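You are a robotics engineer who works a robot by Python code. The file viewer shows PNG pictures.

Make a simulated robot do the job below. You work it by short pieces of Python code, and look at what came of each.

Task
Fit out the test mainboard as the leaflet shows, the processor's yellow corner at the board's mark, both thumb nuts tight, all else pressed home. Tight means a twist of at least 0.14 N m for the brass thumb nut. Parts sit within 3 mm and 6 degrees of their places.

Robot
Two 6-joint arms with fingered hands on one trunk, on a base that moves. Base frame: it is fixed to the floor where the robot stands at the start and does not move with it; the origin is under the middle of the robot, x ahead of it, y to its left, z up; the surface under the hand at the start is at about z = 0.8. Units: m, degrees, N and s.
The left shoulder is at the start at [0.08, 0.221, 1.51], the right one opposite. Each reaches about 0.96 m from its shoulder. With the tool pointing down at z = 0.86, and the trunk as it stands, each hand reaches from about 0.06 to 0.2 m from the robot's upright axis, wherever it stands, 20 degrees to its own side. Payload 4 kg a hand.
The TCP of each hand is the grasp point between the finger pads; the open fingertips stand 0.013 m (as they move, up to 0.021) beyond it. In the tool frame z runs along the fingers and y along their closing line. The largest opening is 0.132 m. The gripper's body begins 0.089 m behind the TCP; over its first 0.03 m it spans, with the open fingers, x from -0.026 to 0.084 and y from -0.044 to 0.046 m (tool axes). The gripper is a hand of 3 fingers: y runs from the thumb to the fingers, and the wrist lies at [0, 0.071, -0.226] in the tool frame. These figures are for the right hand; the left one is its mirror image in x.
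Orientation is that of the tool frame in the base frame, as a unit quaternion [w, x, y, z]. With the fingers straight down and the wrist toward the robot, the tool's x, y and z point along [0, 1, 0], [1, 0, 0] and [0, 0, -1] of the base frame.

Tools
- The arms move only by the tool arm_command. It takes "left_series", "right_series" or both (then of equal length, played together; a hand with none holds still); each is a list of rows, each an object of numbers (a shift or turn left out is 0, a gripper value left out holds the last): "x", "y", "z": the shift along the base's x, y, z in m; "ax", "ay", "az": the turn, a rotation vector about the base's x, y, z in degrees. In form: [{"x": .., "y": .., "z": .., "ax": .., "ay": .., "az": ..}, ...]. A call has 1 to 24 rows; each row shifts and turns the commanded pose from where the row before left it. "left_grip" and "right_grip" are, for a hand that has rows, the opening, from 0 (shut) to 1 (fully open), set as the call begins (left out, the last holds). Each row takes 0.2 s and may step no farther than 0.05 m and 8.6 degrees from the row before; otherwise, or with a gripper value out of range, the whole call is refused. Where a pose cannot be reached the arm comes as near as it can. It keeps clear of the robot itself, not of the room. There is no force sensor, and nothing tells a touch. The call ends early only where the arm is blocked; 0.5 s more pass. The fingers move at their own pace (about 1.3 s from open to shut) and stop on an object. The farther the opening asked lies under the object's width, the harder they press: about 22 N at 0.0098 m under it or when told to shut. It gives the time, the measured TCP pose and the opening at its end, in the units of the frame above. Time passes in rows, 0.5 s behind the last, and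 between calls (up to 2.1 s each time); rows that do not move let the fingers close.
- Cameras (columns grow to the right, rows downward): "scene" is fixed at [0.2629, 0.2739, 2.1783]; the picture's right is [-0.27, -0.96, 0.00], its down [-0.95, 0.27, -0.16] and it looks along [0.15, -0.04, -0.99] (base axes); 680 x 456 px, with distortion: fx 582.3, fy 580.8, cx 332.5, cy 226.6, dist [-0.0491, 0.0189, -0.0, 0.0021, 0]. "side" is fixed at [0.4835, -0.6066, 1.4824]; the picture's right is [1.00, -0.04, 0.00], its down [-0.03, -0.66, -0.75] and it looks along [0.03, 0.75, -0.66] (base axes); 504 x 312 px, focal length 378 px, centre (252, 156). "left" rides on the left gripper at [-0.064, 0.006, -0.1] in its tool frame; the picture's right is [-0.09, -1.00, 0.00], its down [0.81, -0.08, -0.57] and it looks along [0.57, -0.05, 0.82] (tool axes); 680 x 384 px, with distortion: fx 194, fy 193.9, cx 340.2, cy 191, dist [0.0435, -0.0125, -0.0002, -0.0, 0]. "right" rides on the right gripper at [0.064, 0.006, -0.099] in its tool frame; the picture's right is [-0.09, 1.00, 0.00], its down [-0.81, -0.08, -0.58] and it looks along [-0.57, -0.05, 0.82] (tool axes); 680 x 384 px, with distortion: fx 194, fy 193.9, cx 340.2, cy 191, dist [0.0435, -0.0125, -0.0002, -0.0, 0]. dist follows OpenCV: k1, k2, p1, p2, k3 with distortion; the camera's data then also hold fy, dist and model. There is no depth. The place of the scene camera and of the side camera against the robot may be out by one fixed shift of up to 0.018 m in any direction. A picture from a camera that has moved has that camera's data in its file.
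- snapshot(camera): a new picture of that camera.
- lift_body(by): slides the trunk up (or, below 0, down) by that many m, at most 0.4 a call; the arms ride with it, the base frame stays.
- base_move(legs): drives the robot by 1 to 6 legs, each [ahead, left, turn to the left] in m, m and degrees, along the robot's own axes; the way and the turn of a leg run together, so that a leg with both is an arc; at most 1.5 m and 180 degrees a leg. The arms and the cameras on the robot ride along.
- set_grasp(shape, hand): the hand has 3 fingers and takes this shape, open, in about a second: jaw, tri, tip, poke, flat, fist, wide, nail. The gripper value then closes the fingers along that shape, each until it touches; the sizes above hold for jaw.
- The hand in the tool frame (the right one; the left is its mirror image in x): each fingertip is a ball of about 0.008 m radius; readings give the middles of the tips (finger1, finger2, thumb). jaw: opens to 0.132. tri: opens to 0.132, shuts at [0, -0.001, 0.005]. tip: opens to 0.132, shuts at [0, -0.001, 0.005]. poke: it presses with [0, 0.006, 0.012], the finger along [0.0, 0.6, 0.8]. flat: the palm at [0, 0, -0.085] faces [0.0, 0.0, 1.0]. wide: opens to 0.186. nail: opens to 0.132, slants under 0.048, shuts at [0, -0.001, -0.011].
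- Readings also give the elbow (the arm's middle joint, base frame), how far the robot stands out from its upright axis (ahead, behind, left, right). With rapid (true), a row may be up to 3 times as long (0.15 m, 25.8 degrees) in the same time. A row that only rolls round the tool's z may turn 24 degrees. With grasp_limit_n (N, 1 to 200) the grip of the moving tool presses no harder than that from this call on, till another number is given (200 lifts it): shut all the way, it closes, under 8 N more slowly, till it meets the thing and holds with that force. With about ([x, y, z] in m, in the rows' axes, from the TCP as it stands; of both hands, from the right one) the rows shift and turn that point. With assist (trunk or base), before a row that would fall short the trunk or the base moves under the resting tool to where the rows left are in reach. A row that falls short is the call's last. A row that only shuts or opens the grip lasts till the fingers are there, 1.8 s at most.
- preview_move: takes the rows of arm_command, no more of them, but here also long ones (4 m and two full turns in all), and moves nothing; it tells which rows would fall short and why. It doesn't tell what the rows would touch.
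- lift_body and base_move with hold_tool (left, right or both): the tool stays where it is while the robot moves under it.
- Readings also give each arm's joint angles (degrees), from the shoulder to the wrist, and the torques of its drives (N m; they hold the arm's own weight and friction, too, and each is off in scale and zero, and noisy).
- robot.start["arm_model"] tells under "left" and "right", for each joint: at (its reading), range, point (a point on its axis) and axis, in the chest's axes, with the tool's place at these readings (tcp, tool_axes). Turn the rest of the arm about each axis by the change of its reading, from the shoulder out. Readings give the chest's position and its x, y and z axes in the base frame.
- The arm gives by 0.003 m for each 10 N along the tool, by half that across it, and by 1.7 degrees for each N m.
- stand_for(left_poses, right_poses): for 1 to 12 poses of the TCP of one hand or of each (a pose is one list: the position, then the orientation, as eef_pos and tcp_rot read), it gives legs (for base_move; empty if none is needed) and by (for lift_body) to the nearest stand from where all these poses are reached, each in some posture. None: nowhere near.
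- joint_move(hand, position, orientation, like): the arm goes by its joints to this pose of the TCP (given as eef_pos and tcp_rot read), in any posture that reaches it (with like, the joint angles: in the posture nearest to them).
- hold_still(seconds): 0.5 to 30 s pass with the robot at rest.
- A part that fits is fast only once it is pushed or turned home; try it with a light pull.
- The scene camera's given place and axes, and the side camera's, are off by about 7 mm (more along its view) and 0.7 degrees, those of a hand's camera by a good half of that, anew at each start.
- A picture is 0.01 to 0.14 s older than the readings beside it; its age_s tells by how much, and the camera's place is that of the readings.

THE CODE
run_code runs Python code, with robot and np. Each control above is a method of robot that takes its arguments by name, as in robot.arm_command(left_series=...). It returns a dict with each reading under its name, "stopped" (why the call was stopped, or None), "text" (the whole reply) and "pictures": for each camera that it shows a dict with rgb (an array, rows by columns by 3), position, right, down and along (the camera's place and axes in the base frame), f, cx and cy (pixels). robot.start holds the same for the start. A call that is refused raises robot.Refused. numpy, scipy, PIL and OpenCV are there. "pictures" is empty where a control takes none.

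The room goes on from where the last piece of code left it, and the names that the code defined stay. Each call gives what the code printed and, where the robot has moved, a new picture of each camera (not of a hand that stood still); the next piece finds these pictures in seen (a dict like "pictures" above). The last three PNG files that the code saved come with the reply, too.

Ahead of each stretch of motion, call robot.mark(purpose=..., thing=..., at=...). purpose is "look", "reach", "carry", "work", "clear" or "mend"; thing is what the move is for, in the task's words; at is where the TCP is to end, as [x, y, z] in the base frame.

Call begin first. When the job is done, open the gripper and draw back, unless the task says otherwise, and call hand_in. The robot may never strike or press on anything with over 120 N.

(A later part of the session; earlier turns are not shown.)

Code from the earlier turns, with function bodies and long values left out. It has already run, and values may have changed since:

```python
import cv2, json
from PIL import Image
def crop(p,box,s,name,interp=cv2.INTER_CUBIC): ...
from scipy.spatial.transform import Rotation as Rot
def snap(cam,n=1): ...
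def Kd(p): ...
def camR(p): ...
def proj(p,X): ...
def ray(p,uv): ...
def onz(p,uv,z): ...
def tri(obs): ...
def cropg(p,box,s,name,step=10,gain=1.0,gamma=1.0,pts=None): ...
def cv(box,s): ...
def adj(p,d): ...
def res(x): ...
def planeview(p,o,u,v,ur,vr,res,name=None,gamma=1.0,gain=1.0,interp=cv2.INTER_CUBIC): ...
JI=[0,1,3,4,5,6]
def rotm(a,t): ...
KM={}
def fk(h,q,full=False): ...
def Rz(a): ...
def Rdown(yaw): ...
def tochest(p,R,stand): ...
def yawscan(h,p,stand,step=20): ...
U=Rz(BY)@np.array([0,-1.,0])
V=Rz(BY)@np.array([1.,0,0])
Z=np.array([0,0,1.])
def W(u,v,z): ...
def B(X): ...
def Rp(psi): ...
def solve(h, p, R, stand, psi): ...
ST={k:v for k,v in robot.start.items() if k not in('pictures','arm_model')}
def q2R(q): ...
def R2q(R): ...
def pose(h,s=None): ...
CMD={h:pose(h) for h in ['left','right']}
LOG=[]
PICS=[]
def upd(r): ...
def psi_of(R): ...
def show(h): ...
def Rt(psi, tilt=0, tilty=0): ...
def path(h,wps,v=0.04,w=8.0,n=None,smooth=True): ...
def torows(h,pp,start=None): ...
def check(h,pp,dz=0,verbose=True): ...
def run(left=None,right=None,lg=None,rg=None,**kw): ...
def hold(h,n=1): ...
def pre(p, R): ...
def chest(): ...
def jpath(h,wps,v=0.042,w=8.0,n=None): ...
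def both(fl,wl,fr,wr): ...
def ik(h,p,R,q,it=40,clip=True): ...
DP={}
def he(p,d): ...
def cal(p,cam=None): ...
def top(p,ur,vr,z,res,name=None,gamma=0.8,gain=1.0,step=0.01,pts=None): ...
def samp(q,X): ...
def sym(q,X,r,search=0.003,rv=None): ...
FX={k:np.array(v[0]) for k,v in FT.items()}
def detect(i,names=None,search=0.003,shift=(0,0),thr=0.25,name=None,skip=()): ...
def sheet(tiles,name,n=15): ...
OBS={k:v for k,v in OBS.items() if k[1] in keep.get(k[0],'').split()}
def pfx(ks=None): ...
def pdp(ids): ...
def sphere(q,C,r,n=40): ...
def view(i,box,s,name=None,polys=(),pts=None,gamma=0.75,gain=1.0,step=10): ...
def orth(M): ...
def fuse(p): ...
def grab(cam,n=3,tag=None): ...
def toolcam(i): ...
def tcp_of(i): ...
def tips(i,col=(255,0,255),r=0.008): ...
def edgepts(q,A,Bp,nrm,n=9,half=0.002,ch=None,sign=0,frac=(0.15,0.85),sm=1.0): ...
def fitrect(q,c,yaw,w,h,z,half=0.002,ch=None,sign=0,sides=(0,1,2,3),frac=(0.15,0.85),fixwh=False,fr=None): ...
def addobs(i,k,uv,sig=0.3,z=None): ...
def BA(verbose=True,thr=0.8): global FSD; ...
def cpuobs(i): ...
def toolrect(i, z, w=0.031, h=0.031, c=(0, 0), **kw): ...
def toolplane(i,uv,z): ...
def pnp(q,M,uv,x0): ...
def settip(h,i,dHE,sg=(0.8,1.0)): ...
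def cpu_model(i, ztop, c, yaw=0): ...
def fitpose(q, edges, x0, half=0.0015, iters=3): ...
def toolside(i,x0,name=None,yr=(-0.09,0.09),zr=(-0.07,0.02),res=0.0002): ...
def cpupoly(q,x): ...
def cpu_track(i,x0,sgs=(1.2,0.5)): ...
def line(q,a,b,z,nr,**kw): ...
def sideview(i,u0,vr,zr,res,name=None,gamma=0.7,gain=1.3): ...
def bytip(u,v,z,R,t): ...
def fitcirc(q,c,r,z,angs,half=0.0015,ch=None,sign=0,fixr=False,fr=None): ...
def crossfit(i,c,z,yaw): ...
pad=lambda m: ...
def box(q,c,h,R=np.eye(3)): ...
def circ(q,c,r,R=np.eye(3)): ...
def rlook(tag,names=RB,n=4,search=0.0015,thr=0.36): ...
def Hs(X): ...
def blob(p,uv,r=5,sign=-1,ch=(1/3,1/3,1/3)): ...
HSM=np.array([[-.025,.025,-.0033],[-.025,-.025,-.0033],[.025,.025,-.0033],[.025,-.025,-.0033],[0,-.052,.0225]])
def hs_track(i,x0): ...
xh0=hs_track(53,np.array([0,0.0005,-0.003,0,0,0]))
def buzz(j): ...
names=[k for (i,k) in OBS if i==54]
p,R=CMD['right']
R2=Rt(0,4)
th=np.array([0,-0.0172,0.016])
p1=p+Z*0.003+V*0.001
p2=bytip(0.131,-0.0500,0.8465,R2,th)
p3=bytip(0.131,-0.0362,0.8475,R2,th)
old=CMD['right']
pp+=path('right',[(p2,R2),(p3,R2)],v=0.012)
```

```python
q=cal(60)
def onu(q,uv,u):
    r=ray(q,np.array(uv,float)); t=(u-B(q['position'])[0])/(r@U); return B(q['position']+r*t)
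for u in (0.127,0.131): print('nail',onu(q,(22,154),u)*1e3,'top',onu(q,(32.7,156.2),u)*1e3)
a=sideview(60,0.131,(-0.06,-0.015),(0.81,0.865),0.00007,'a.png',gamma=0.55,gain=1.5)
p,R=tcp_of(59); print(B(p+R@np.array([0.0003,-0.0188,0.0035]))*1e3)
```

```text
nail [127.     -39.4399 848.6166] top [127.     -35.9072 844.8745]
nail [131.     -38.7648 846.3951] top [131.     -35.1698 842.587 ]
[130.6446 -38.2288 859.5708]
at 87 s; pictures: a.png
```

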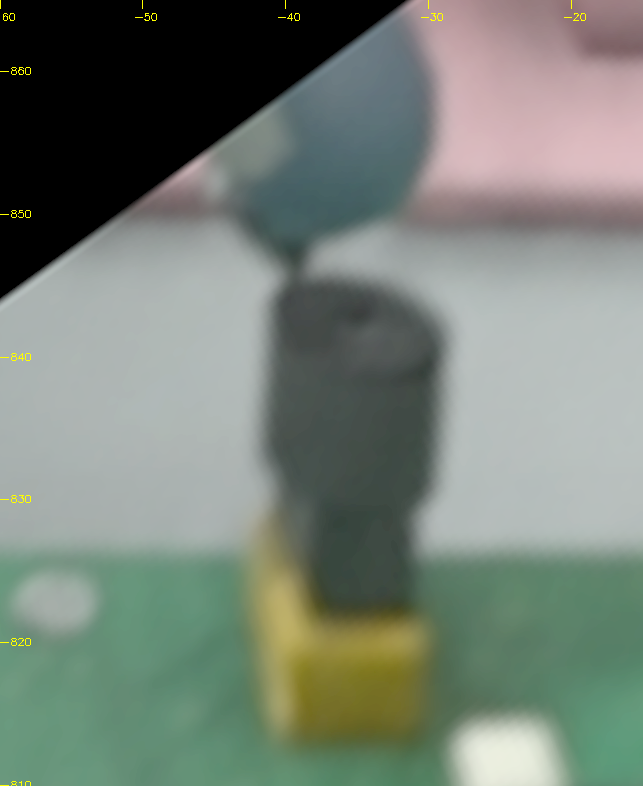

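```python
p,R=CMD['right']
robot.mark(purpose='work',thing='buzzer',at=[float(x) for x in p+V*0.001-Z*0.006])
pp=[(p+V*0.0022-Z*0.002,R),(p+V*0.0022-Z*0.0055,R),(p+V*0.0014-Z*0.009,R),(p+V*0.0004-Z*0.0125,R)]
run(right=pp)
show('right')
j=rlook('buzzer pressed')
jl=grab('left',n=8,tag='buzzer side4'); DP[jl]=DP[60].copy(); PICS[jl]['position']=PICS[60]['position']
detect(jl,names,search=0.002,thr=0.3); BA(False)
a=sideview(jl,0.131,(-0.06,-0.015),(0.81,0.865),0.00007,'a.png',gamma=0.55,gain=1.5)
```

```text
right t 88.6 uvz [ 0.1309 -0.0209  0.8568] psi 0.1 zax [0.0021 0.0627] w 0.0193 
   meas-cmd mm [-0.1 -1.1  4.6] rot [-0.26  0.34  0.13] q [-17.8, -4.7, 0.0, 81.3, 11.1, -111.4, 18.6] tq [0.64, 5.67, 2.11, 3.77, 0.12, 1.29, -0.4] 
   tips [[0.0125, 0.0174, 0.0057], [-0.0116, 0.0171, 0.0052], [0.0009, -0.0162, 0.0037]] chest [0.2046, -0.0088, 1.579]
61 right chipD(-0.4,-0.8|0.08) chipF(-0.4,-0.7|0.13) screwFR(-0.8,-0.7|0.01) chipE(-0.7,-0.9|0.31)
tcp [130.8028 -19.8569 856.8128] cmd [131.     -19.758  852.1608]
62 left screwNL(0.1,1.6|0.01) screwNR(0.7,1.4|0.03) chipD(0.4,1.6|0.09) cap0(0.1,1.5|0.02) cap1(0.2,1.5|0.01) cap2(0.3,1.5|0.03) cap3(0.3,1.5|0.02) cap4(0.4,1.5|0.01) cap5(0.4,1.5|0.02)
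at 89 s; pictures: scene, right, side, a.png
```

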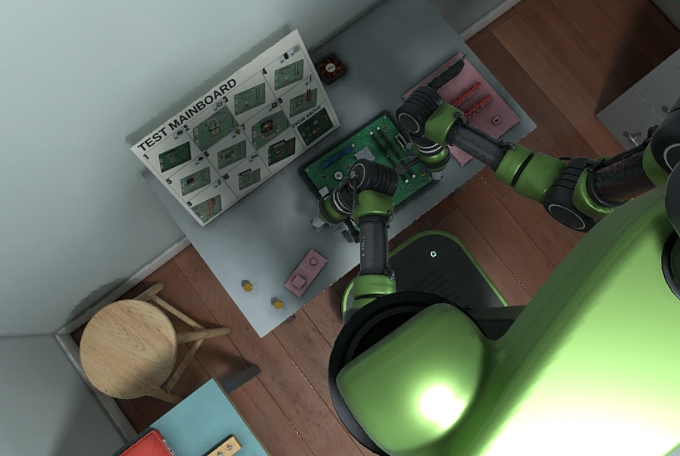

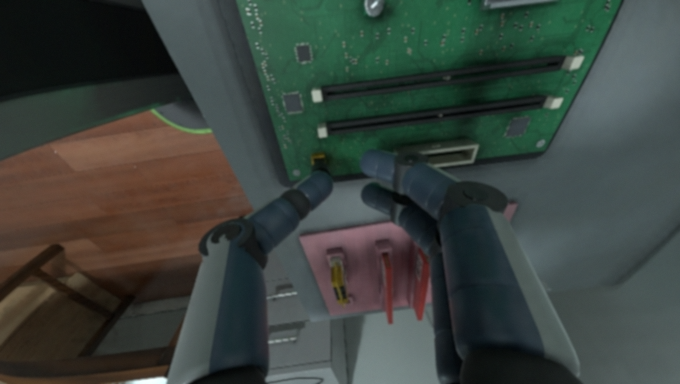

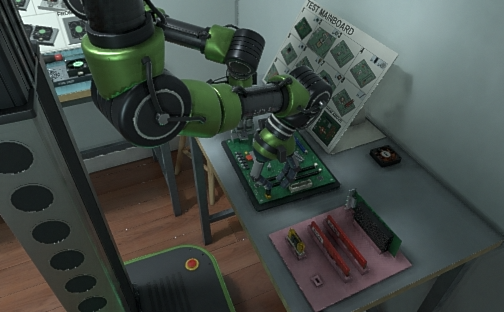

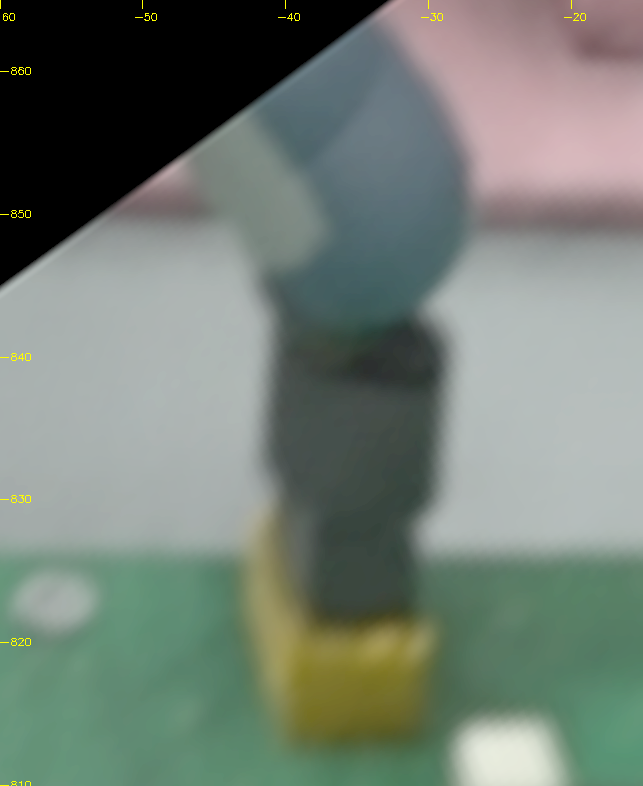

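```python
p,R=CMD['right']
pp=[(p-V*0.0016-Z*0.0015,R),(p-V*0.0032-Z*0.003,R)]
run(right=pp)
show('right')
j=rlook('buzzer pressed2')
jl=grab('left',n=8,tag='buzzer side5'); DP[jl]=DP[62].copy(); PICS[jl]['position']=PICS[62]['position']
detect(jl,names,search=0.002,thr=0.3); BA(False)
a=sideview(jl,0.131,(-0.06,-0.015),(0.81,0.865),0.00007,'a.png',gamma=0.55,gain=1.5)
```

```text
right t 89.4 uvz [ 0.1319 -0.0229  0.855 ] psi -0.0 zax [0.0006 0.0616] w 0.0196 
   meas-cmd mm [0.9 0.1 5.8] rot [-0.18  0.43 -0.03] q [-17.8, -4.9, 0.0, 81.4, 11.2, -111.3, 18.6] tq [1.06, 1.74, 2.1, 1.56, -0.05, 1.79, -0.44] 
   tips [[0.0125, 0.0174, 0.0057], [-0.0116, 0.0171, 0.0052], [0.0009, -0.0162, 0.0037]] chest [0.2045, -0.0085, 1.5789]
63 right chipD(0.5,-0.9|0.10) chipF(0.4,-0.7|0.10) screwFR(0.2,-1.8|0.01) chipE(0.3,-1.6|0.32)
tcp [131.0146 -21.8228 855.9362] cmd [131.     -22.958  849.1608]
64 left screwNL(0.2,0.0|0.01) screwNR(0.1,-0.1|0.03) chipD(0.1,0.0|0.09) cap0(0.0,0.1|0.02) cap1(0.1,0.0|0.01) cap2(0.2,0.1|0.03) cap3(0.2,0.0|0.01) cap4(0.2,0.1|0.01) cap5(0.2,0.1|0.02)
at 89 s; pictures: scene, side, a.png
```

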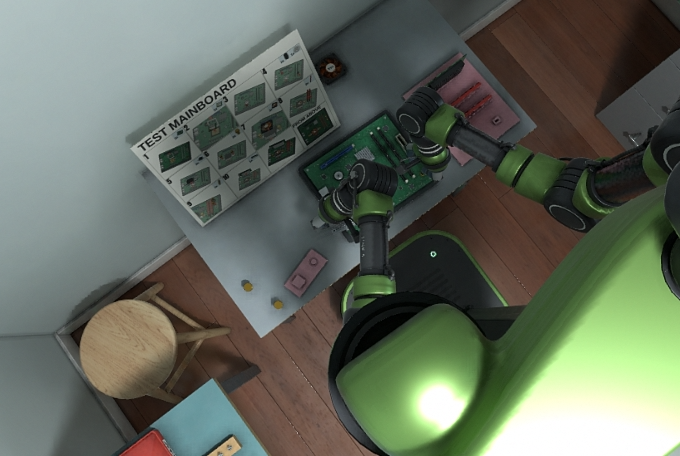

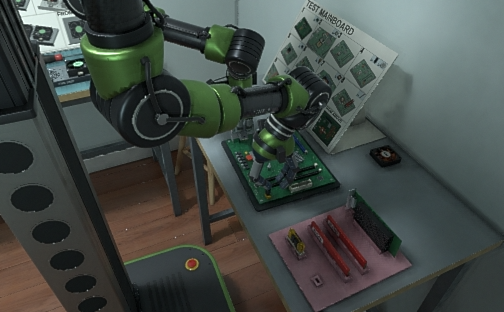

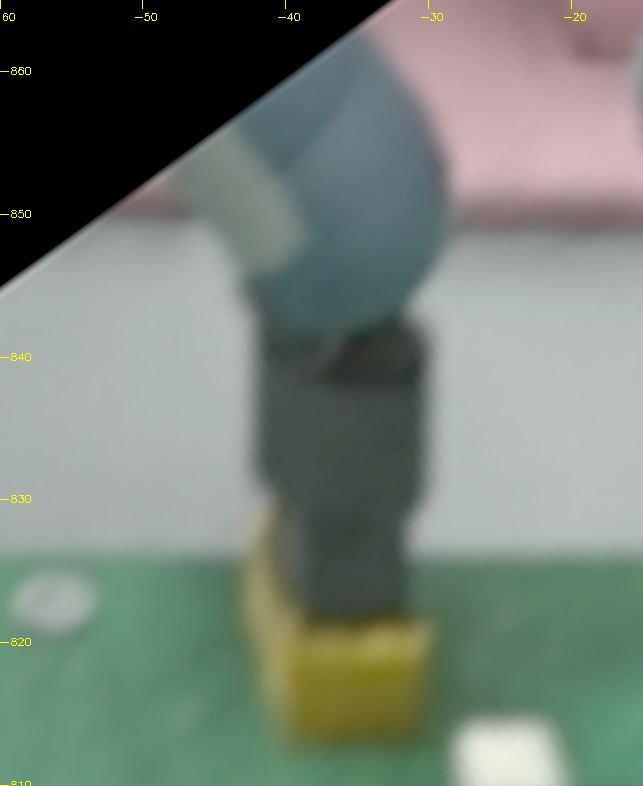

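```python
x=hs_track(64,xh0.copy()); x=hs_track(56,xh0.copy()); print(xh0)
CMD['left']=tcp_of(64)
p,R=CMD['right']
pr0=[(p+V*0.0008+Z*0.005,R),(p+V*0.002+Z*0.011,R),(p+V*0.002+Z*0.022,Rt(0,7))]
old=CMD['right']; CMD['right']=pr0[-1]
pr=pr0+path('right',[(W(0.17,-0.012,0.89),Rt(0,10)),(W(0.29,0.02,0.90),Rt(0,12))],v=0.04); CMD['right']=old
Rl=Rt(-90)
tgt=bytip(-0.0013,0.003,0.8735,Rl,xh0[:3])
pl=hold('left',5)+path('left',[(W(-0.03,-0.002,0.877),Rt(-93)),(tgt,Rl)],v=0.03)
print(len(pr),len(pl),B(tgt)*1e3)
if check('right',pr) and check('left',pl):
    robot.mark(purpose='carry',thing='cooler',at=[float(x) for x in tgt])
    run(left=pl,right=pr)
    show('left'); show('right')
    jl=grab('left',n=8,tag='hs over studs'); T=detect(jl,['screwNL','screwNR','chipD','chipF','cap0','cap1','cap2','cap3','cap4','cap5'],search=0.002,thr=0.3); BA(False)
    print(B(tcp_of(jl)[0])*1e3); x=hs_track(jl,xh0.copy())
    Image.fromarray(PICS[jl]['rgb']).resize((1360,768),Image.LANCZOS).save('a.png'); sheet(T,'b.png')
```

```text
64 hs in tool [ 0.43  0.35 -2.8 ] [0.37 2.21 0.38] res [ 0.4 -0.2 -0.4  0.3 -0.1 -0.6  0.5  1.7 -0.3 -1.3]
56 hs in tool [ 0.5   0.32 -2.76] [0.2  2.36 0.4 ] res [ 0.5 -0.1 -0.5  0.3 -0.3 -0.7  0.5  1.7 -0.3 -1.3]
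[-0.0002  0.0002 -0.0028  0.002   0.0037  0.006 ]
9 10 [ -1.5452   3.1769 870.684 ]
right n 9 ok min [ -19.  -10.   81.   -5. -113.  -11.] max [  10.   -5.   94.   11. -111.   20.] end [  10.   -7.   92.   -5. -113.  -11.] e 0.0000
left n 10 ok min [ -44.   -9.   72.  -36. -106.  -64.] max [-35.   5.  89. -28. -97. -46.] end [ -44.    5.   72.  -28. -106.  -46.] e 0.0000
left t 92.0 uvz [0.0004 0.0042 0.8706] psi -89.8 zax [-0.0016  0.0023] w 0.0547 
   meas-cmd mm [ 2.   1.  -0.1] rot [ 0.13 -0.09  0.2 ] q [-44.8, 5.3, 0.0, 71.9, -28.4, -105.9, -45.8] tq [2.21, 12.58, -0.82, 7.32, -0.55, -0.47, 0.3] 
   tips [[-0.0119, 0.0364, 0.0047], [0.0121, 0.0362, 0.0049], [-0.0002, -0.0347, 0.0039]] chest [0.2077, -0.0079, 1.5788]
right t 92.0 uvz [0.2924 0.0197 0.9014] psi -0.4 zax [0.0002 0.2043] w 0.0185 
   meas-cmd mm [ 2.4 -0.3  1.4] rot [ 0.    0.23 -0.42] q [10.6, -7.6, 0.0, 92.9, -5.1, -113.0, -11.1] tq [0.95, 7.1, 1.62, 6.95, -0.14, -0.6, -0.14] 
   tips [[0.0125, 0.0174, 0.0057], [-0.0116, 0.0171, 0.0052], [0.0003, -0.0178, 0.004]] chest [0.2077, -0.0079, 1.5788]
65 left screwNL(0.6,-0.0|0.01) screwNR(0.4,0.5|0.04) chipD(0.3,0.3|0.12) chipF(0.2,0.4|0.21) cap0(0.5,0.1|0.01) cap1(0.4,0.1|0.01) cap2(0.4,0.2|0.02) cap3(0.3,0.2|0.01) cap4(0.3,0.3|0.02) cap5(0.3,0.3|0.02)
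[ -0.2651   4.2025 870.7014]
65 hs in tool [ 0.06  0.51 -2.84] [0.78 0.55 0.26] res [-0.1 -0.3 -0.   0.3  0.1  0.2  0.2 -0.3 -0.   0.1]
at 92 s; pictures: scene, right, left, side, a.png, b.png
```

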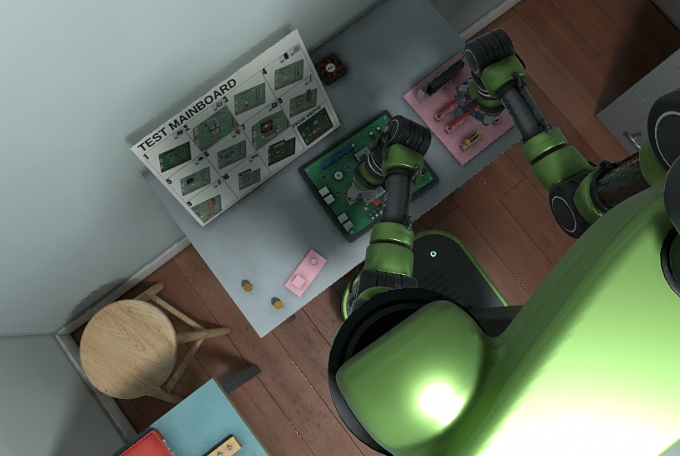

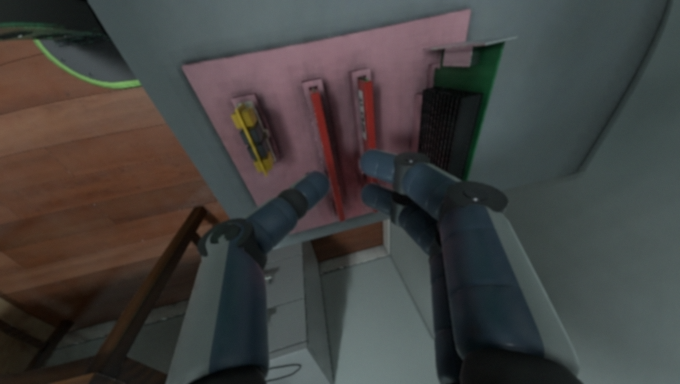

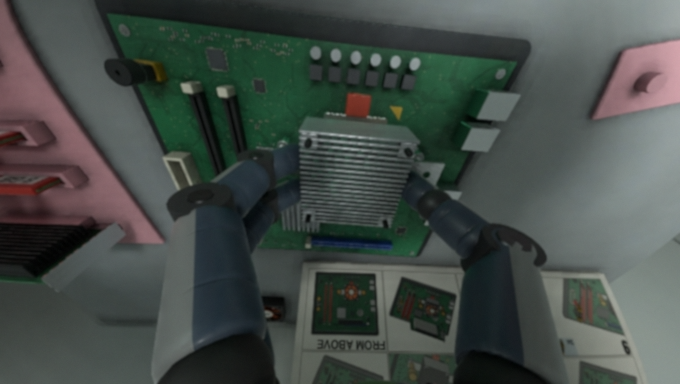

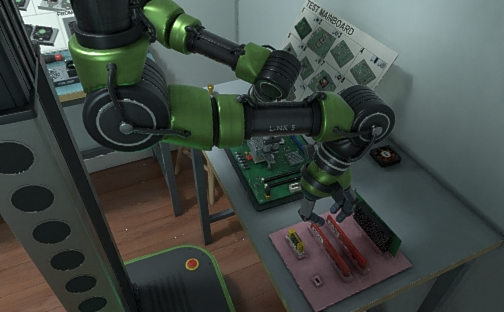

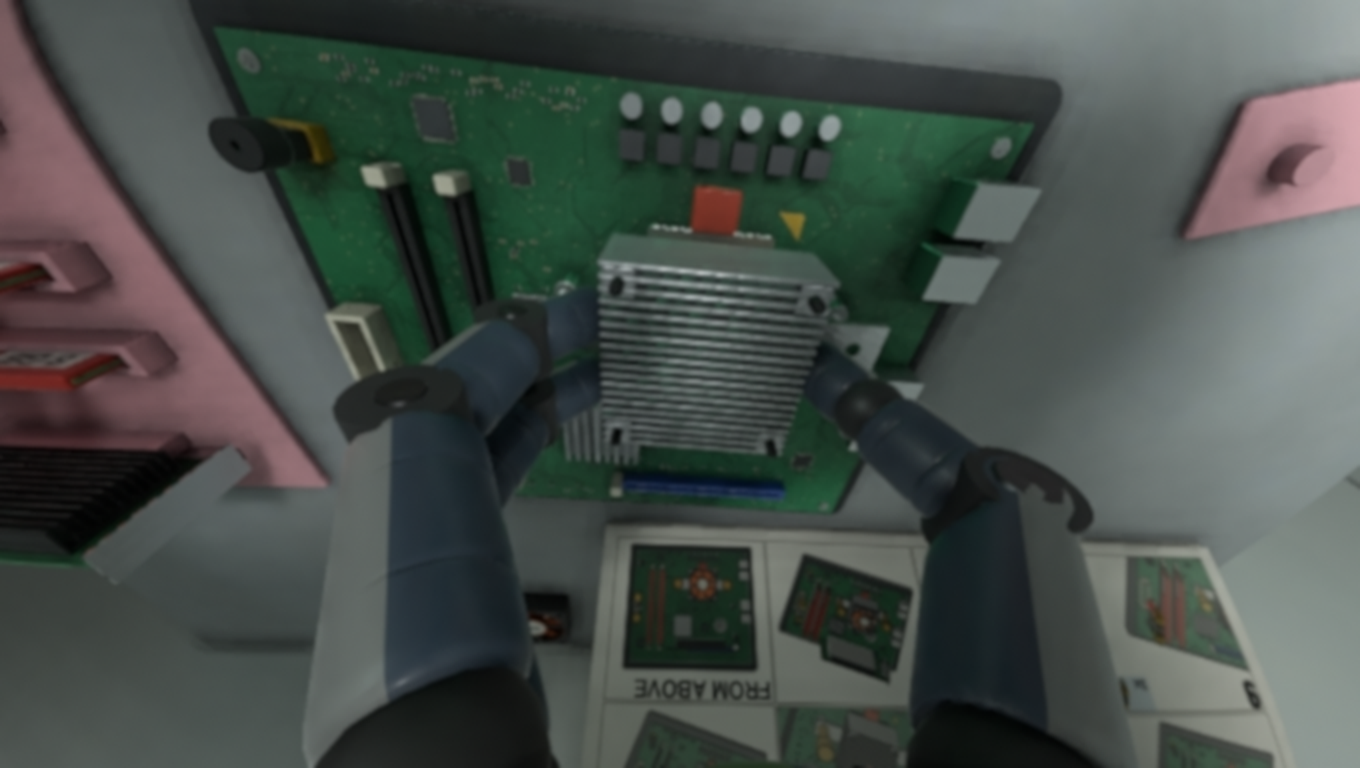

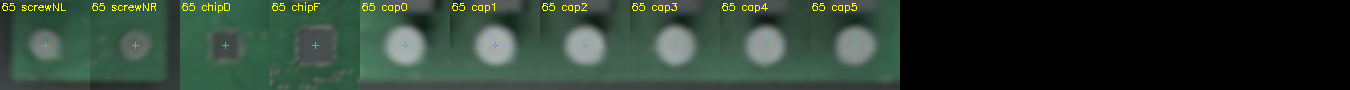

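```python
p,R=tcp_of(65); Rh=R@Rot.from_rotvec(x[3:]).as_matrix(); ch=p+R@x[:3]
print(HSM*1e3); print('centre',B(ch)*1e3,'yaw',psi_of(Rh))
hl=ch+Rh@HSM[4]; hr=ch+Rh@(HSM[4]*[1,-1,1]); print('holes',B(hl)*1e3,B(hr)*1e3)
print({k:np.round(v*1e3,1) for k,v in FX.items() if 'stud' in k or 'pin' in k})
q=cal(65)
polys=[]
for u,v in [(-0.0534,0.0027),(0.0507,0.0031)]:
    polys+= [(circ(q,W(u,v,0.839),0.0018),(255,0,255)),(circ(q,W(u,v,0.828),0.004),(0,255,255))]
polys.append((circ(q,hl,0.003),(0,255,0)))
a=view(65,[400,135,450,190],12,None,polys=polys,gamma=0.7); b=view(65,[255,120,305,175],12,None,polys=polys,gamma=0.7)
a2=view(65,[400,135,450,190],12,None,gamma=0.7); b2=view(65,[255,120,305,175],12,None,gamma=0.7)
Image.fromarray(np.vstack([np.hstack([b,a]),np.hstack([b2,a2])])).save('a.png')
polys=[(circ(q,W(0.13085,-0.03645,0.8423),0.0057),(0,255,0))]
view(65,[95,45,175,100],12,'b.png',polys=polys,gamma=0.6,gain=1.3)
```

```text
[[-25.   25.   -3.3]
 [-25.  -25.   -3.3]
 [ 25.   25.   -3.3]
 [ 25.  -25.   -3.3]
 [  0.  -52.   22.5]]
centre [  0.2517   4.2545 873.5357] yaw -90.18706376084926
holes [-52.1268   4.672  851.9353] [ 51.8572   4.3325 850.1453]
{}
at 92 s; pictures: a.png, b.png
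```

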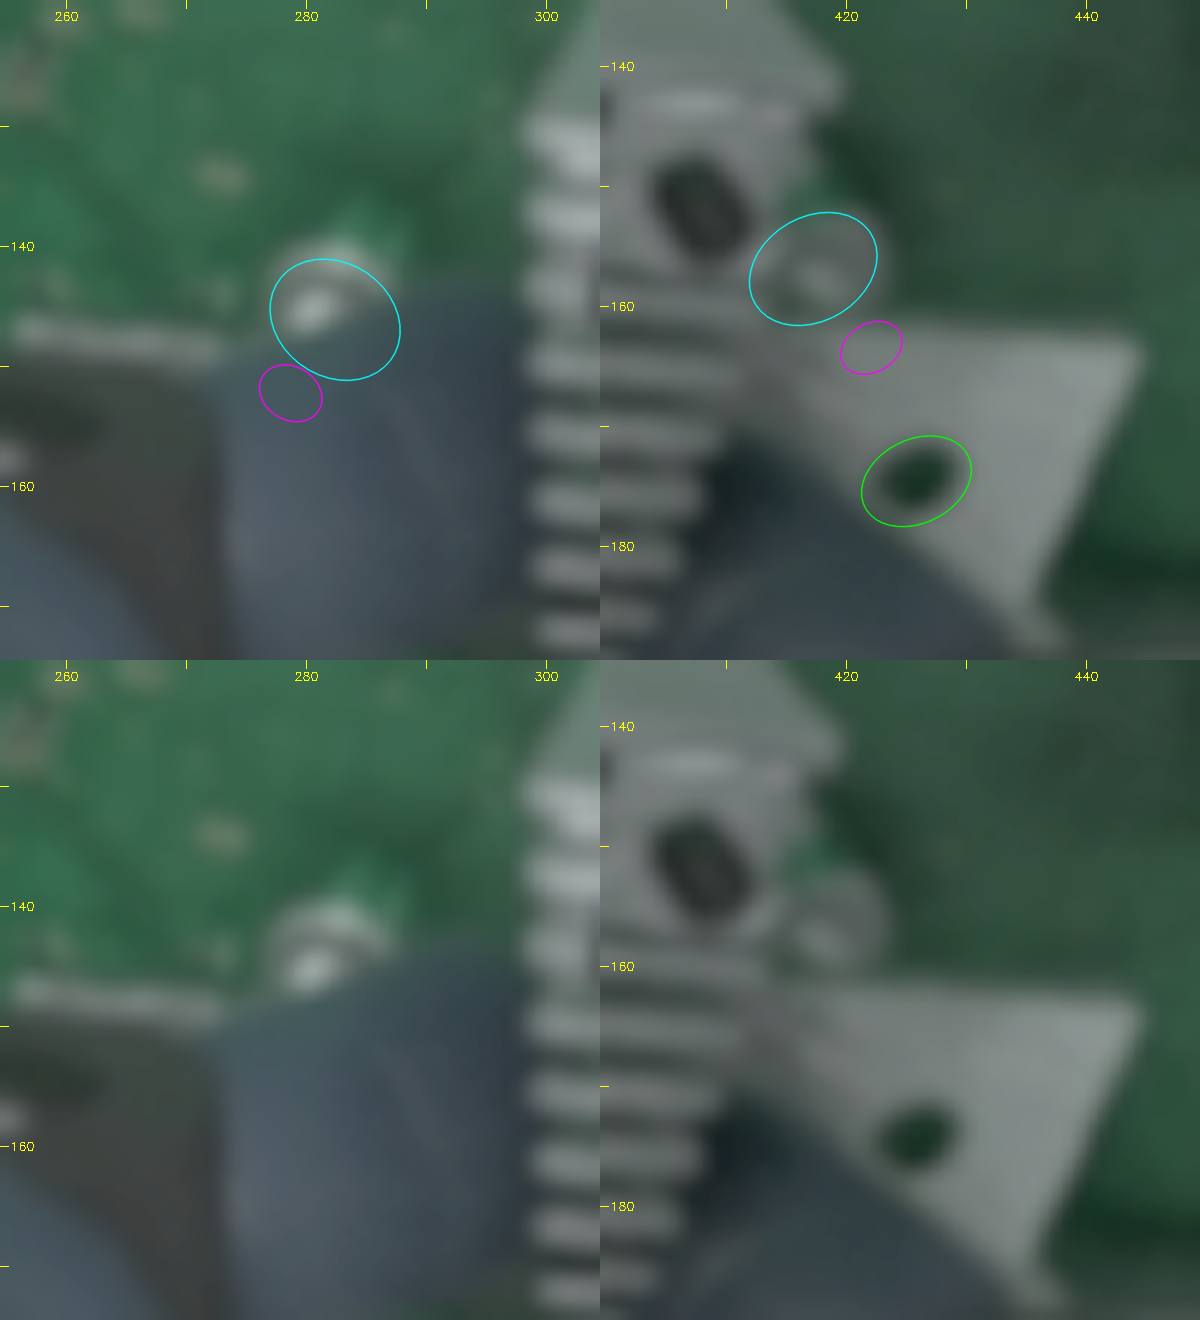

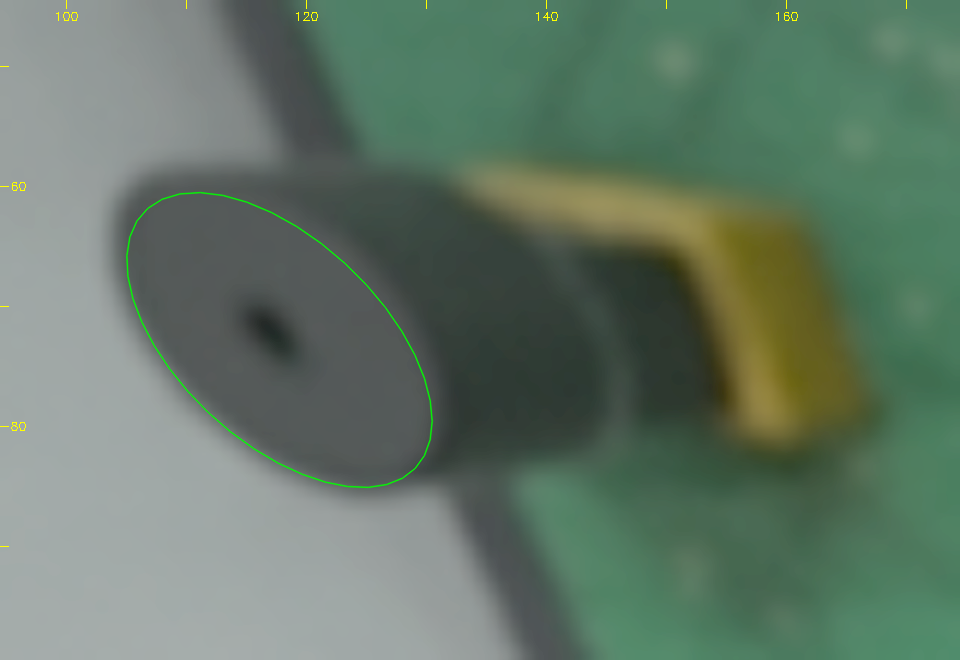

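```python
tl=[];tr=[]
for i,p in enumerate(PICS):
    if p['cam'] not in('left','right'): continue
    n=sum(1 for (a,k) in OBS if a==i)
    if n<3: continue
    q=cal(i)
    for (u,v),T in [((-0.0534,0.0027),tl),((0.0507,0.0031),tr)]:
        X=W(u,v,0.830); uv=proj(q,X); d=np.linalg.norm(X-q['position'])
        if 15<uv[0]<665 and 15<uv[1]<370 and d<0.26:
            bx=[int(uv[0])-15,int(uv[1])-15,int(uv[0])+15,int(uv[1])+15]
            t=view(i,bx,6,None,polys=[(circ(q,W(u,v,0.839),0.0018),(255,0,255)),(circ(q,W(u,v,0.828),0.004),(0,255,255))],gamma=0.7,step=100).copy()
            cv2.putText(t,str(i),(2,14),0,0.5,(255,255,0),1); T.append(t)
def grid(T,n=8):
    T=T+[T[0]*0]*((-len(T))%n); return np.vstack([np.hstack(T[i:i+n]) for i in range(0,len(T),n)])
Image.fromarray(grid(tl)).save('a.png'); Image.fromarray(grid(tr)).save('b.png')
```

```text
at 92 s; pictures: a.png, b.png
```

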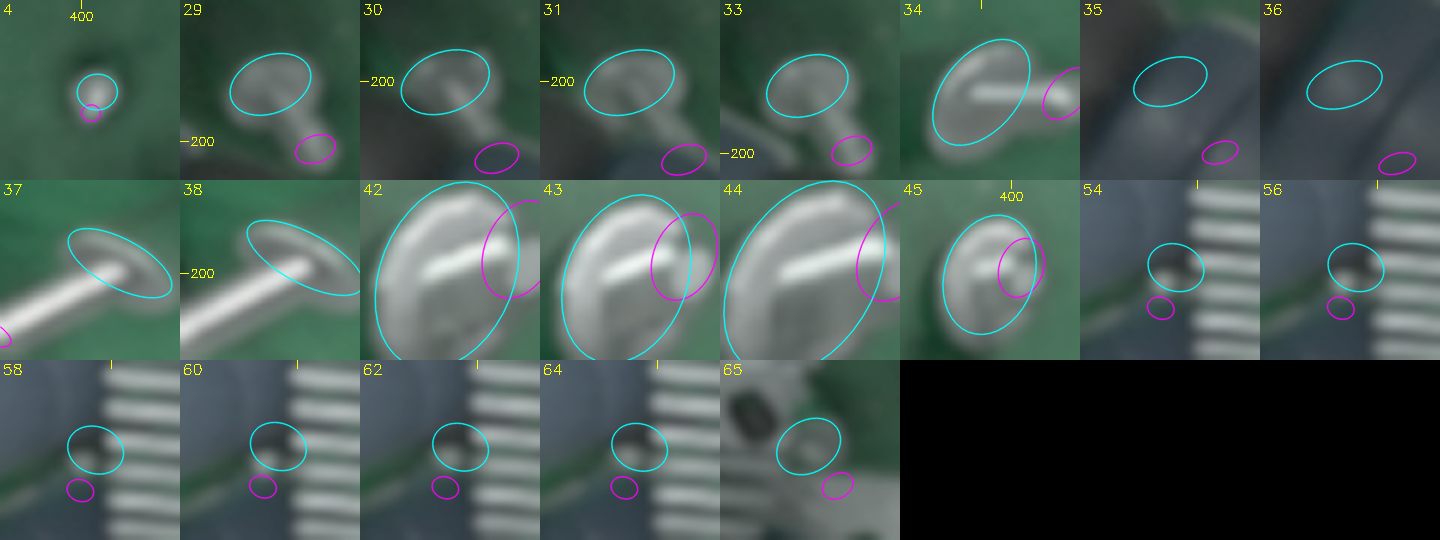

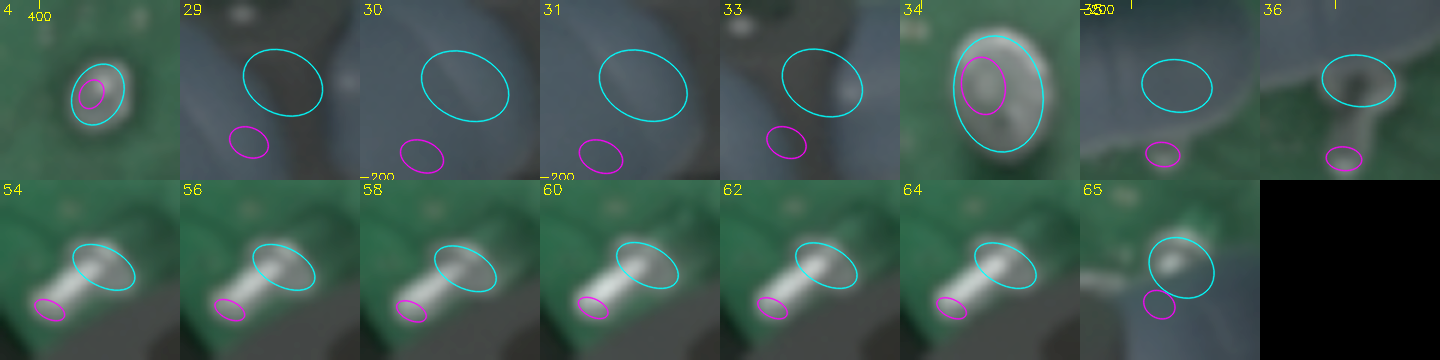

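```python
a=top(65,(-0.075,0.075),(-0.035,0.04),0.851,0.00012,None,gamma=0.8,gain=1.2,pts=[(-0.0521,0.0047),(0.0519,0.0043)])
b=top(65,(-0.075,0.075),(-0.035,0.04),0.8735,0.00012,None,gamma=0.8,gain=1.2)
for im in (a,b):
    for v in (-0.0073,-0.0257,0.0343):
        Y=int(round((0.04-v)/0.00012)); im[Y,::6]=(255,0,255)
Image.fromarray(np.vstack([a,b])).save('a.png')
```

```text
at 92 s; pictures: a.png
```

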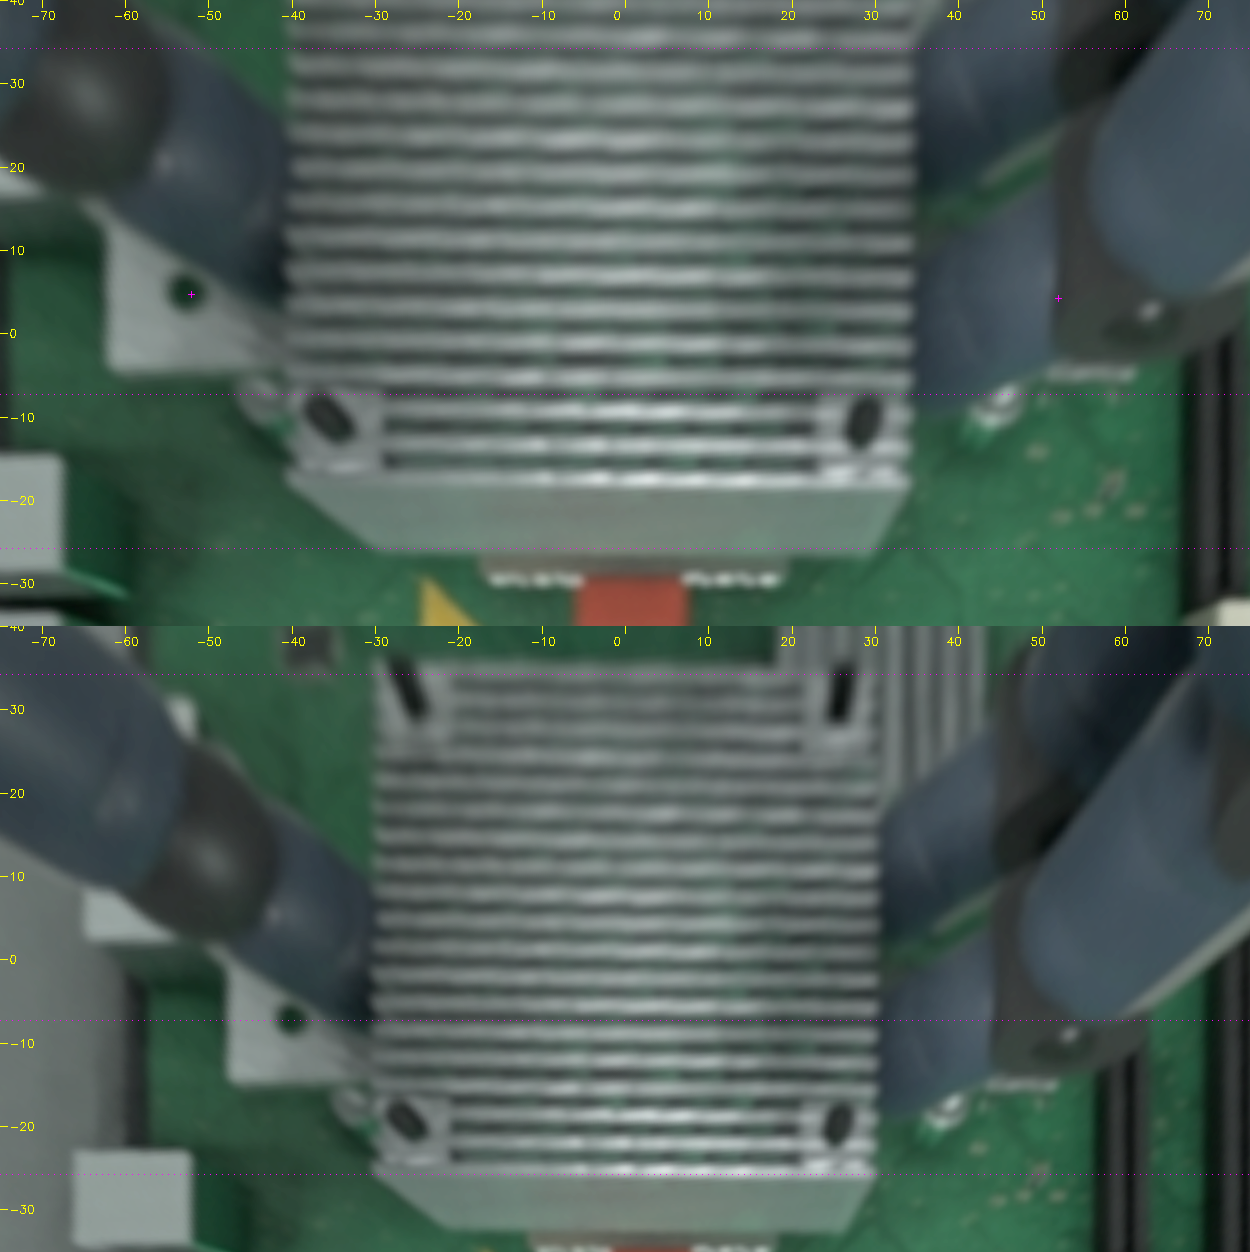

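```python
CMD['left']=tcp_of(65)
p,R=CMD['left']; R2=rotm(Z,np.radians(0.25))@R
p2=p-U*0.0014-V*0.00165-Z*0.0072
run(left=[(p-U*0.0014-V*0.00165-Z*0.004,R2),(p2,R2)])
LN=['screwNL','screwNR','chipD','chipF','cap0','cap1','cap2','cap3','cap4','cap5']
def hslook(tag):
    global x
    jl=grab('left',n=8,tag=tag); T=detect(jl,LN,search=0.002,thr=0.3); BA(False)
    p,R=tcp_of(jl); x=hs_track(jl,x.copy()); Rh=R@Rot.from_rotvec(x[3:]).as_matrix(); ch=p+R@x[:3]
    hl=ch+Rh@HSM[4]; hr=ch+Rh@(HSM[4]*[1,-1,1]); print('tcp',B(p)*1e3,'cmd',B(CMD['left'][0])*1e3,'centre',B(ch)*1e3,'yaw %.2f'%psi_of(Rh),'holes',B(hl)*1e3,B(hr)*1e3)
    q=cal(jl); polys=[]
    for u,v in [(-0.0535,0.0028),(0.0505,0.0029)]:
        polys+= [(circ(q,W(u,v,0.839),0.0018),(255,0,255))]
    a=view(jl,[400,145,450,195],12,None,polys=polys,gamma=0.7); a2=view(jl,[400,145,450,195],12,None,gamma=0.7)
    Image.fromarray(np.hstack([a,a2])).save('a.png'); return jl
hslook('hs above pins')
```

```text
66 left screwNL(-0.3,0.3|0.02) screwNR(0.5,0.2|0.03) chipD(0.2,0.2|0.09) chipF(0.2,0.3|0.15) cap0(-0.0,0.3|0.02) cap1(-0.1,0.3|0.01) cap2(0.0,0.2|0.01) cap3(-0.1,0.3|0.01) cap4(-0.0,0.3|0.02) cap5(-0.1,0.3|0.02)
66 hs in tool [ 0.05  0.46 -2.75] [0.82 0.52 0.21] res [-0.1 -0.3 -0.   0.2  0.2  0.2 -0.  -0.2  0.   0.1]
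tcp [ -1.6874   2.6601 863.8558] cmd [ -1.6651   2.5525 863.5014] centre [ -1.2229   2.7202 866.6094] yaw -89.98 holes [-53.5622   2.8814 844.9108] [ 50.4256   2.9101 843.3146]
at 93 s; pictures: scene, left, side, a.png
```

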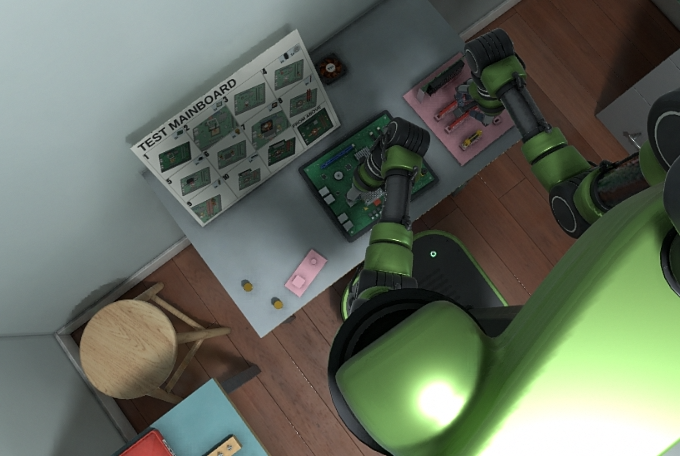

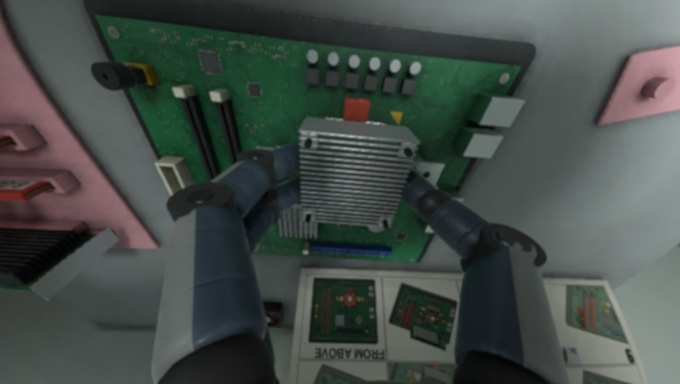

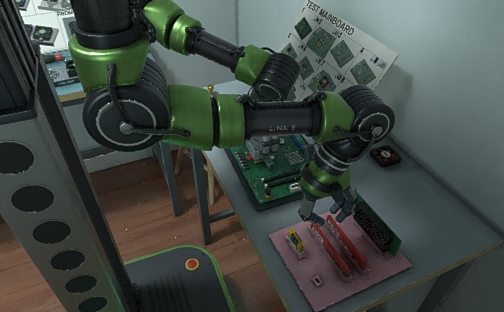

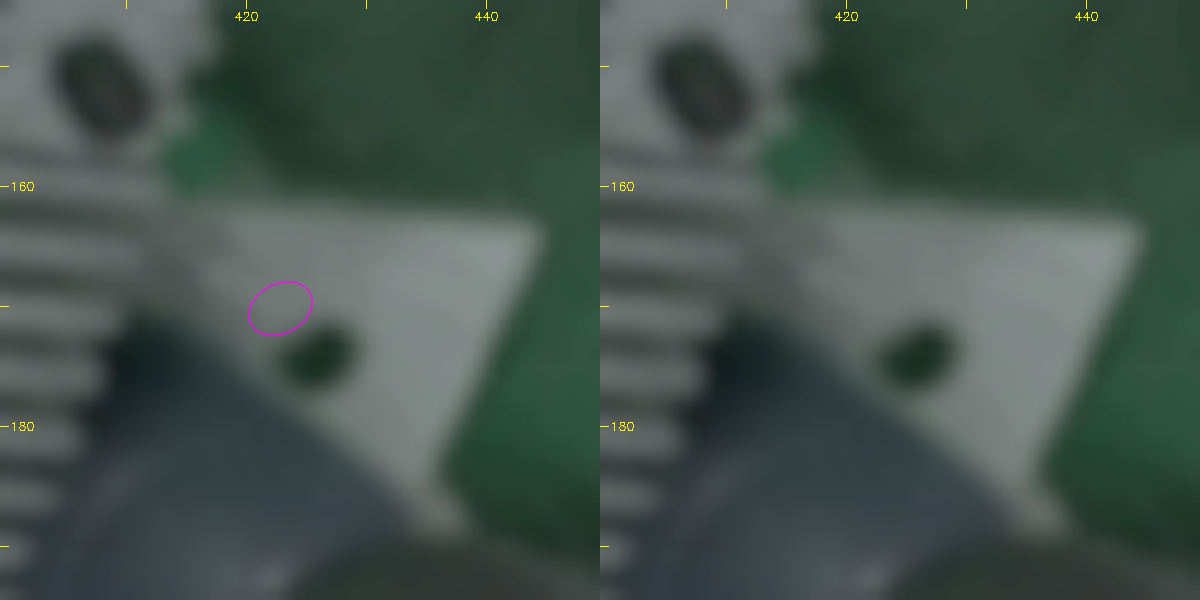

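```python
p,R=CMD['left']
run(left=[(p-Z*0.0035,R),(p-Z*0.007,R),(p-Z*0.011,R),(p-Z*0.0145,R)])
hslook('hs down'); show('left')
```

```text
67 left screwNL(0.7,-0.3|0.01) screwNR(0.7,-0.2|0.02) chipD(0.6,-0.3|0.10) chipF(0.6,-0.2|0.11) cap0(0.7,-0.3|0.02) cap1(0.7,-0.2|0.02) cap2(0.6,-0.3|0.01) cap3(0.6,-0.3|0.01) cap4(0.6,-0.2|0.01) cap5(0.6,-0.2|0.01)
67 hs in tool [ 0.1   0.32 -2.79] [0.21 0.03 0.39] res [ 0.  -0.2 -0.1  0.1  0.2 -0.  -0.1  0.3 -0.  -0.3]
tcp [ -0.9359   2.3429 851.192 ] cmd [ -1.6651   2.5525 849.0014] centre [ -0.6146   2.4491 853.9857] yaw -90.19 holes [-52.725    2.6247 831.7432] [ 51.2732   2.2831 831.2287]
left t 94.0 uvz [-0.0006  0.0024  0.8516] psi -89.8 zax [-0.0003 -0.002 ] w 0.0547 
   meas-cmd mm [ 1.  -0.1  2.6] rot [-0.24  0.12 -0.12] q [-44.8, 6.3, 0.0, 67.3, -27.7, -102.7, -43.9] tq [2.65, 11.06, -0.69, 6.36, -0.31, -0.2, 0.37] 
   tips [[-0.0119, 0.0364, 0.0047], [0.0121, 0.0362, 0.0049], [-0.0004, -0.0361, 0.0039]] chest [0.2078, -0.008, 1.5789]
at 94 s; pictures: scene, left, side, a.png
```

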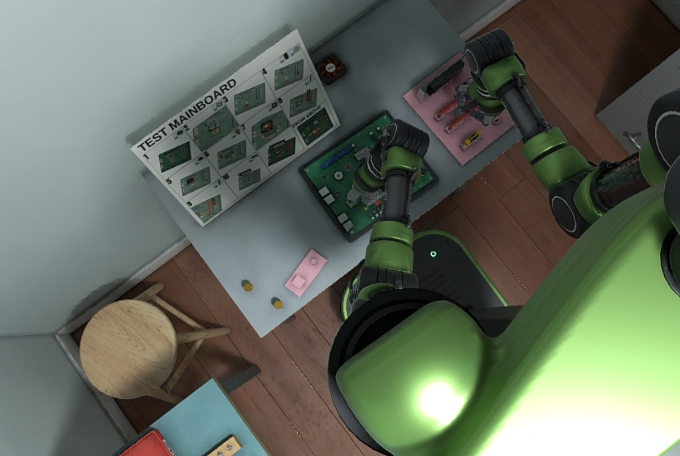

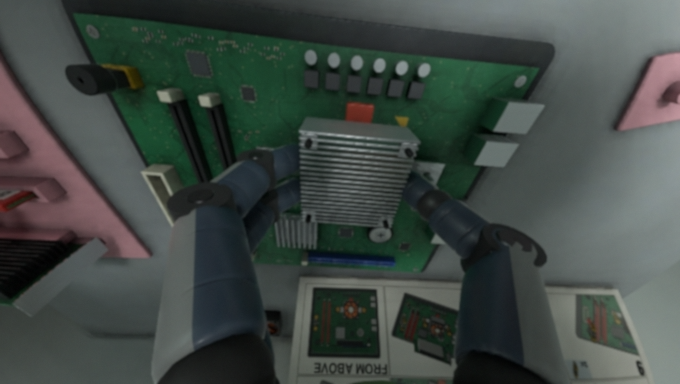

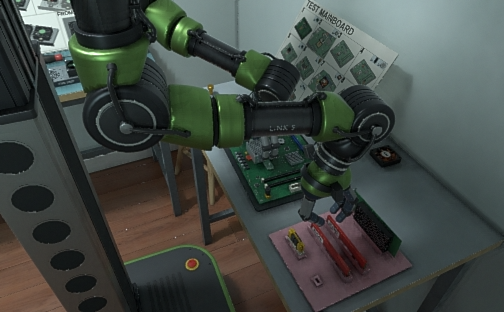

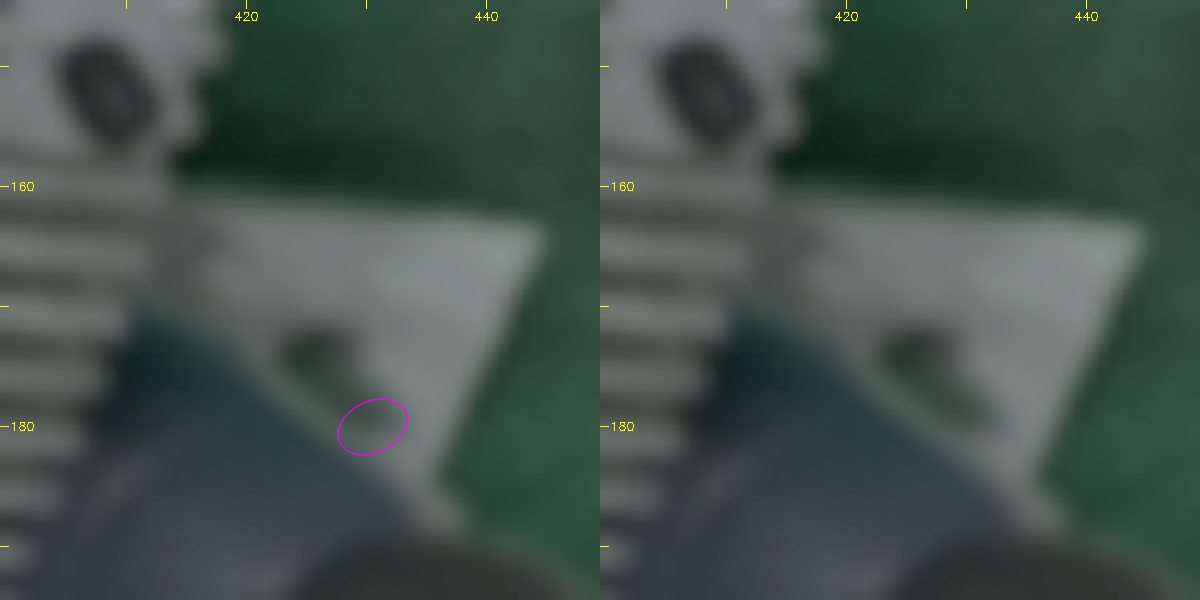

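```python
print(KM['left']['lim'])
def qat(h,p,R,q0,db=(0,0,0)):
    c=np.array(ST['chest position'])+U*db[0]+V*db[1]+Z*db[2]; A=np.array(ST['chest axes'])
    p0,R0=pose(h); pf,Rf=fk(h,np.array(ST[h+'_joint angles'])[JI]); off=pf-A@(p0-np.array(ST['chest position']))
    return ik(h,A@(p-c)+off,A@R,q0,clip=False)
def sweep(h,u,v,z,db,psis,q0=None):
    q=np.array(ST[h+'_joint angles'])[JI] if q0 is None else q0; out={}
    i0=int(np.argmin(np.abs(psis+90)))
    for seq in (psis[i0:],psis[i0::-1]):
        qq=q.copy()
        for ps in seq:
            qq,e=qat(h,W(u,v,z),Rt(ps),qq,db); out[ps]=(qq.copy(),e)
    return out
psis=np.arange(-240,181,15)
lim=KM['left']['lim']
for db in [(0,0,0),(0,0.05,0),(0,0.1,0),(0.08,0.1,0)]:
  for u in (-0.0535,0.0505):
    o=sweep('left',u,0.003,0.870,db,psis)
    ok=[ps for ps in psis if o[ps][1]<1e-3 and (o[ps][0]>=lim[:,0]).all() and (o[ps][0]<=lim[:,1]).all()]
    print(db,u,'J6min %.1f'%min(o[ps][0][4] for ps in psis),'ok',ok[0],ok[-1],'bad inside',[int(p) for p in psis if ok[0]<p<ok[-1] and p not in ok])
o=sweep('left',-0.0535,0.003,0.870,(0,0,0),psis)
for ps in psis[::2]: print(ps,np.round(o[ps][0]))
print(ST["left joints allow a turn about the tool's z of"])
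```

```text
[[-107.  107.]
 [ -66.  124.]
 [   2.  147.]
 [-164.  164.]
 [-115.  115.]
 [-172.  172.]]
(0, 0, 0) -0.0535 J6min -117.3 ok -195 135 bad inside [-45, -30, -15]
(0, 0, 0) 0.0505 J6min -113.9 ok -210 120 bad inside []
(0, 0.05, 0) -0.0535 J6min -118.2 ok -210 135 bad inside [-60, -45, -30, -15]
(0, 0.05, 0) 0.0505 J6min -116.2 ok -210 120 bad inside [-60, -45]
(0, 0.1, 0) -0.0535 J6min -118.3 ok -210 135 bad inside [-60, -45, -30, -15]
(0, 0.1, 0) 0.0505 J6min -117.4 ok -225 120 bad inside [-75, -60, -45, -30]
(0.08, 0.1, 0) -0.0535 J6min -117.5 ok -195 150 bad inside [-45, -30, -15, 0]
(0.08, 0.1, 0) 0.0505 J6min -118.4 ok -210 120 bad inside [-60, -45, -30, -15]
-240 [ -21.  -15.   93.   32.  -49. -234.]
-210 [ -29.  -17.   94.    2.  -37. -182.]
-180 [ -36.  -15.   93.  -31.  -48. -129.]
-150 [-41. -11.  89. -41. -69. -97.]
-120 [-41.  -6.  84. -39. -88. -74.]
-90 [ -39.   -0.   79.  -31. -104.  -52.]
-60 [ -34.    3.   74.  -18. -114.  -28.]
-30 [ -29.    5.   73.   -1. -117.   -1.]
0 [ -24.    3.   74.   17. -114.   26.]
30 [ -19.   -0.   78.   30. -105.   50.]
60 [-17.  -5.  83.  39. -90.  72.]
90 [-17. -11.  89.  41. -70.  95.]
120 [-21. -15.  93.  32. -49. 126.]
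150 [-29. -17.  94.   2. -37. 178.]
180 [-36. -15.  93. -31. -48. 231.]
[120.0, -230.0]
at 94 s; pictures: none, as the robot has not moved
```

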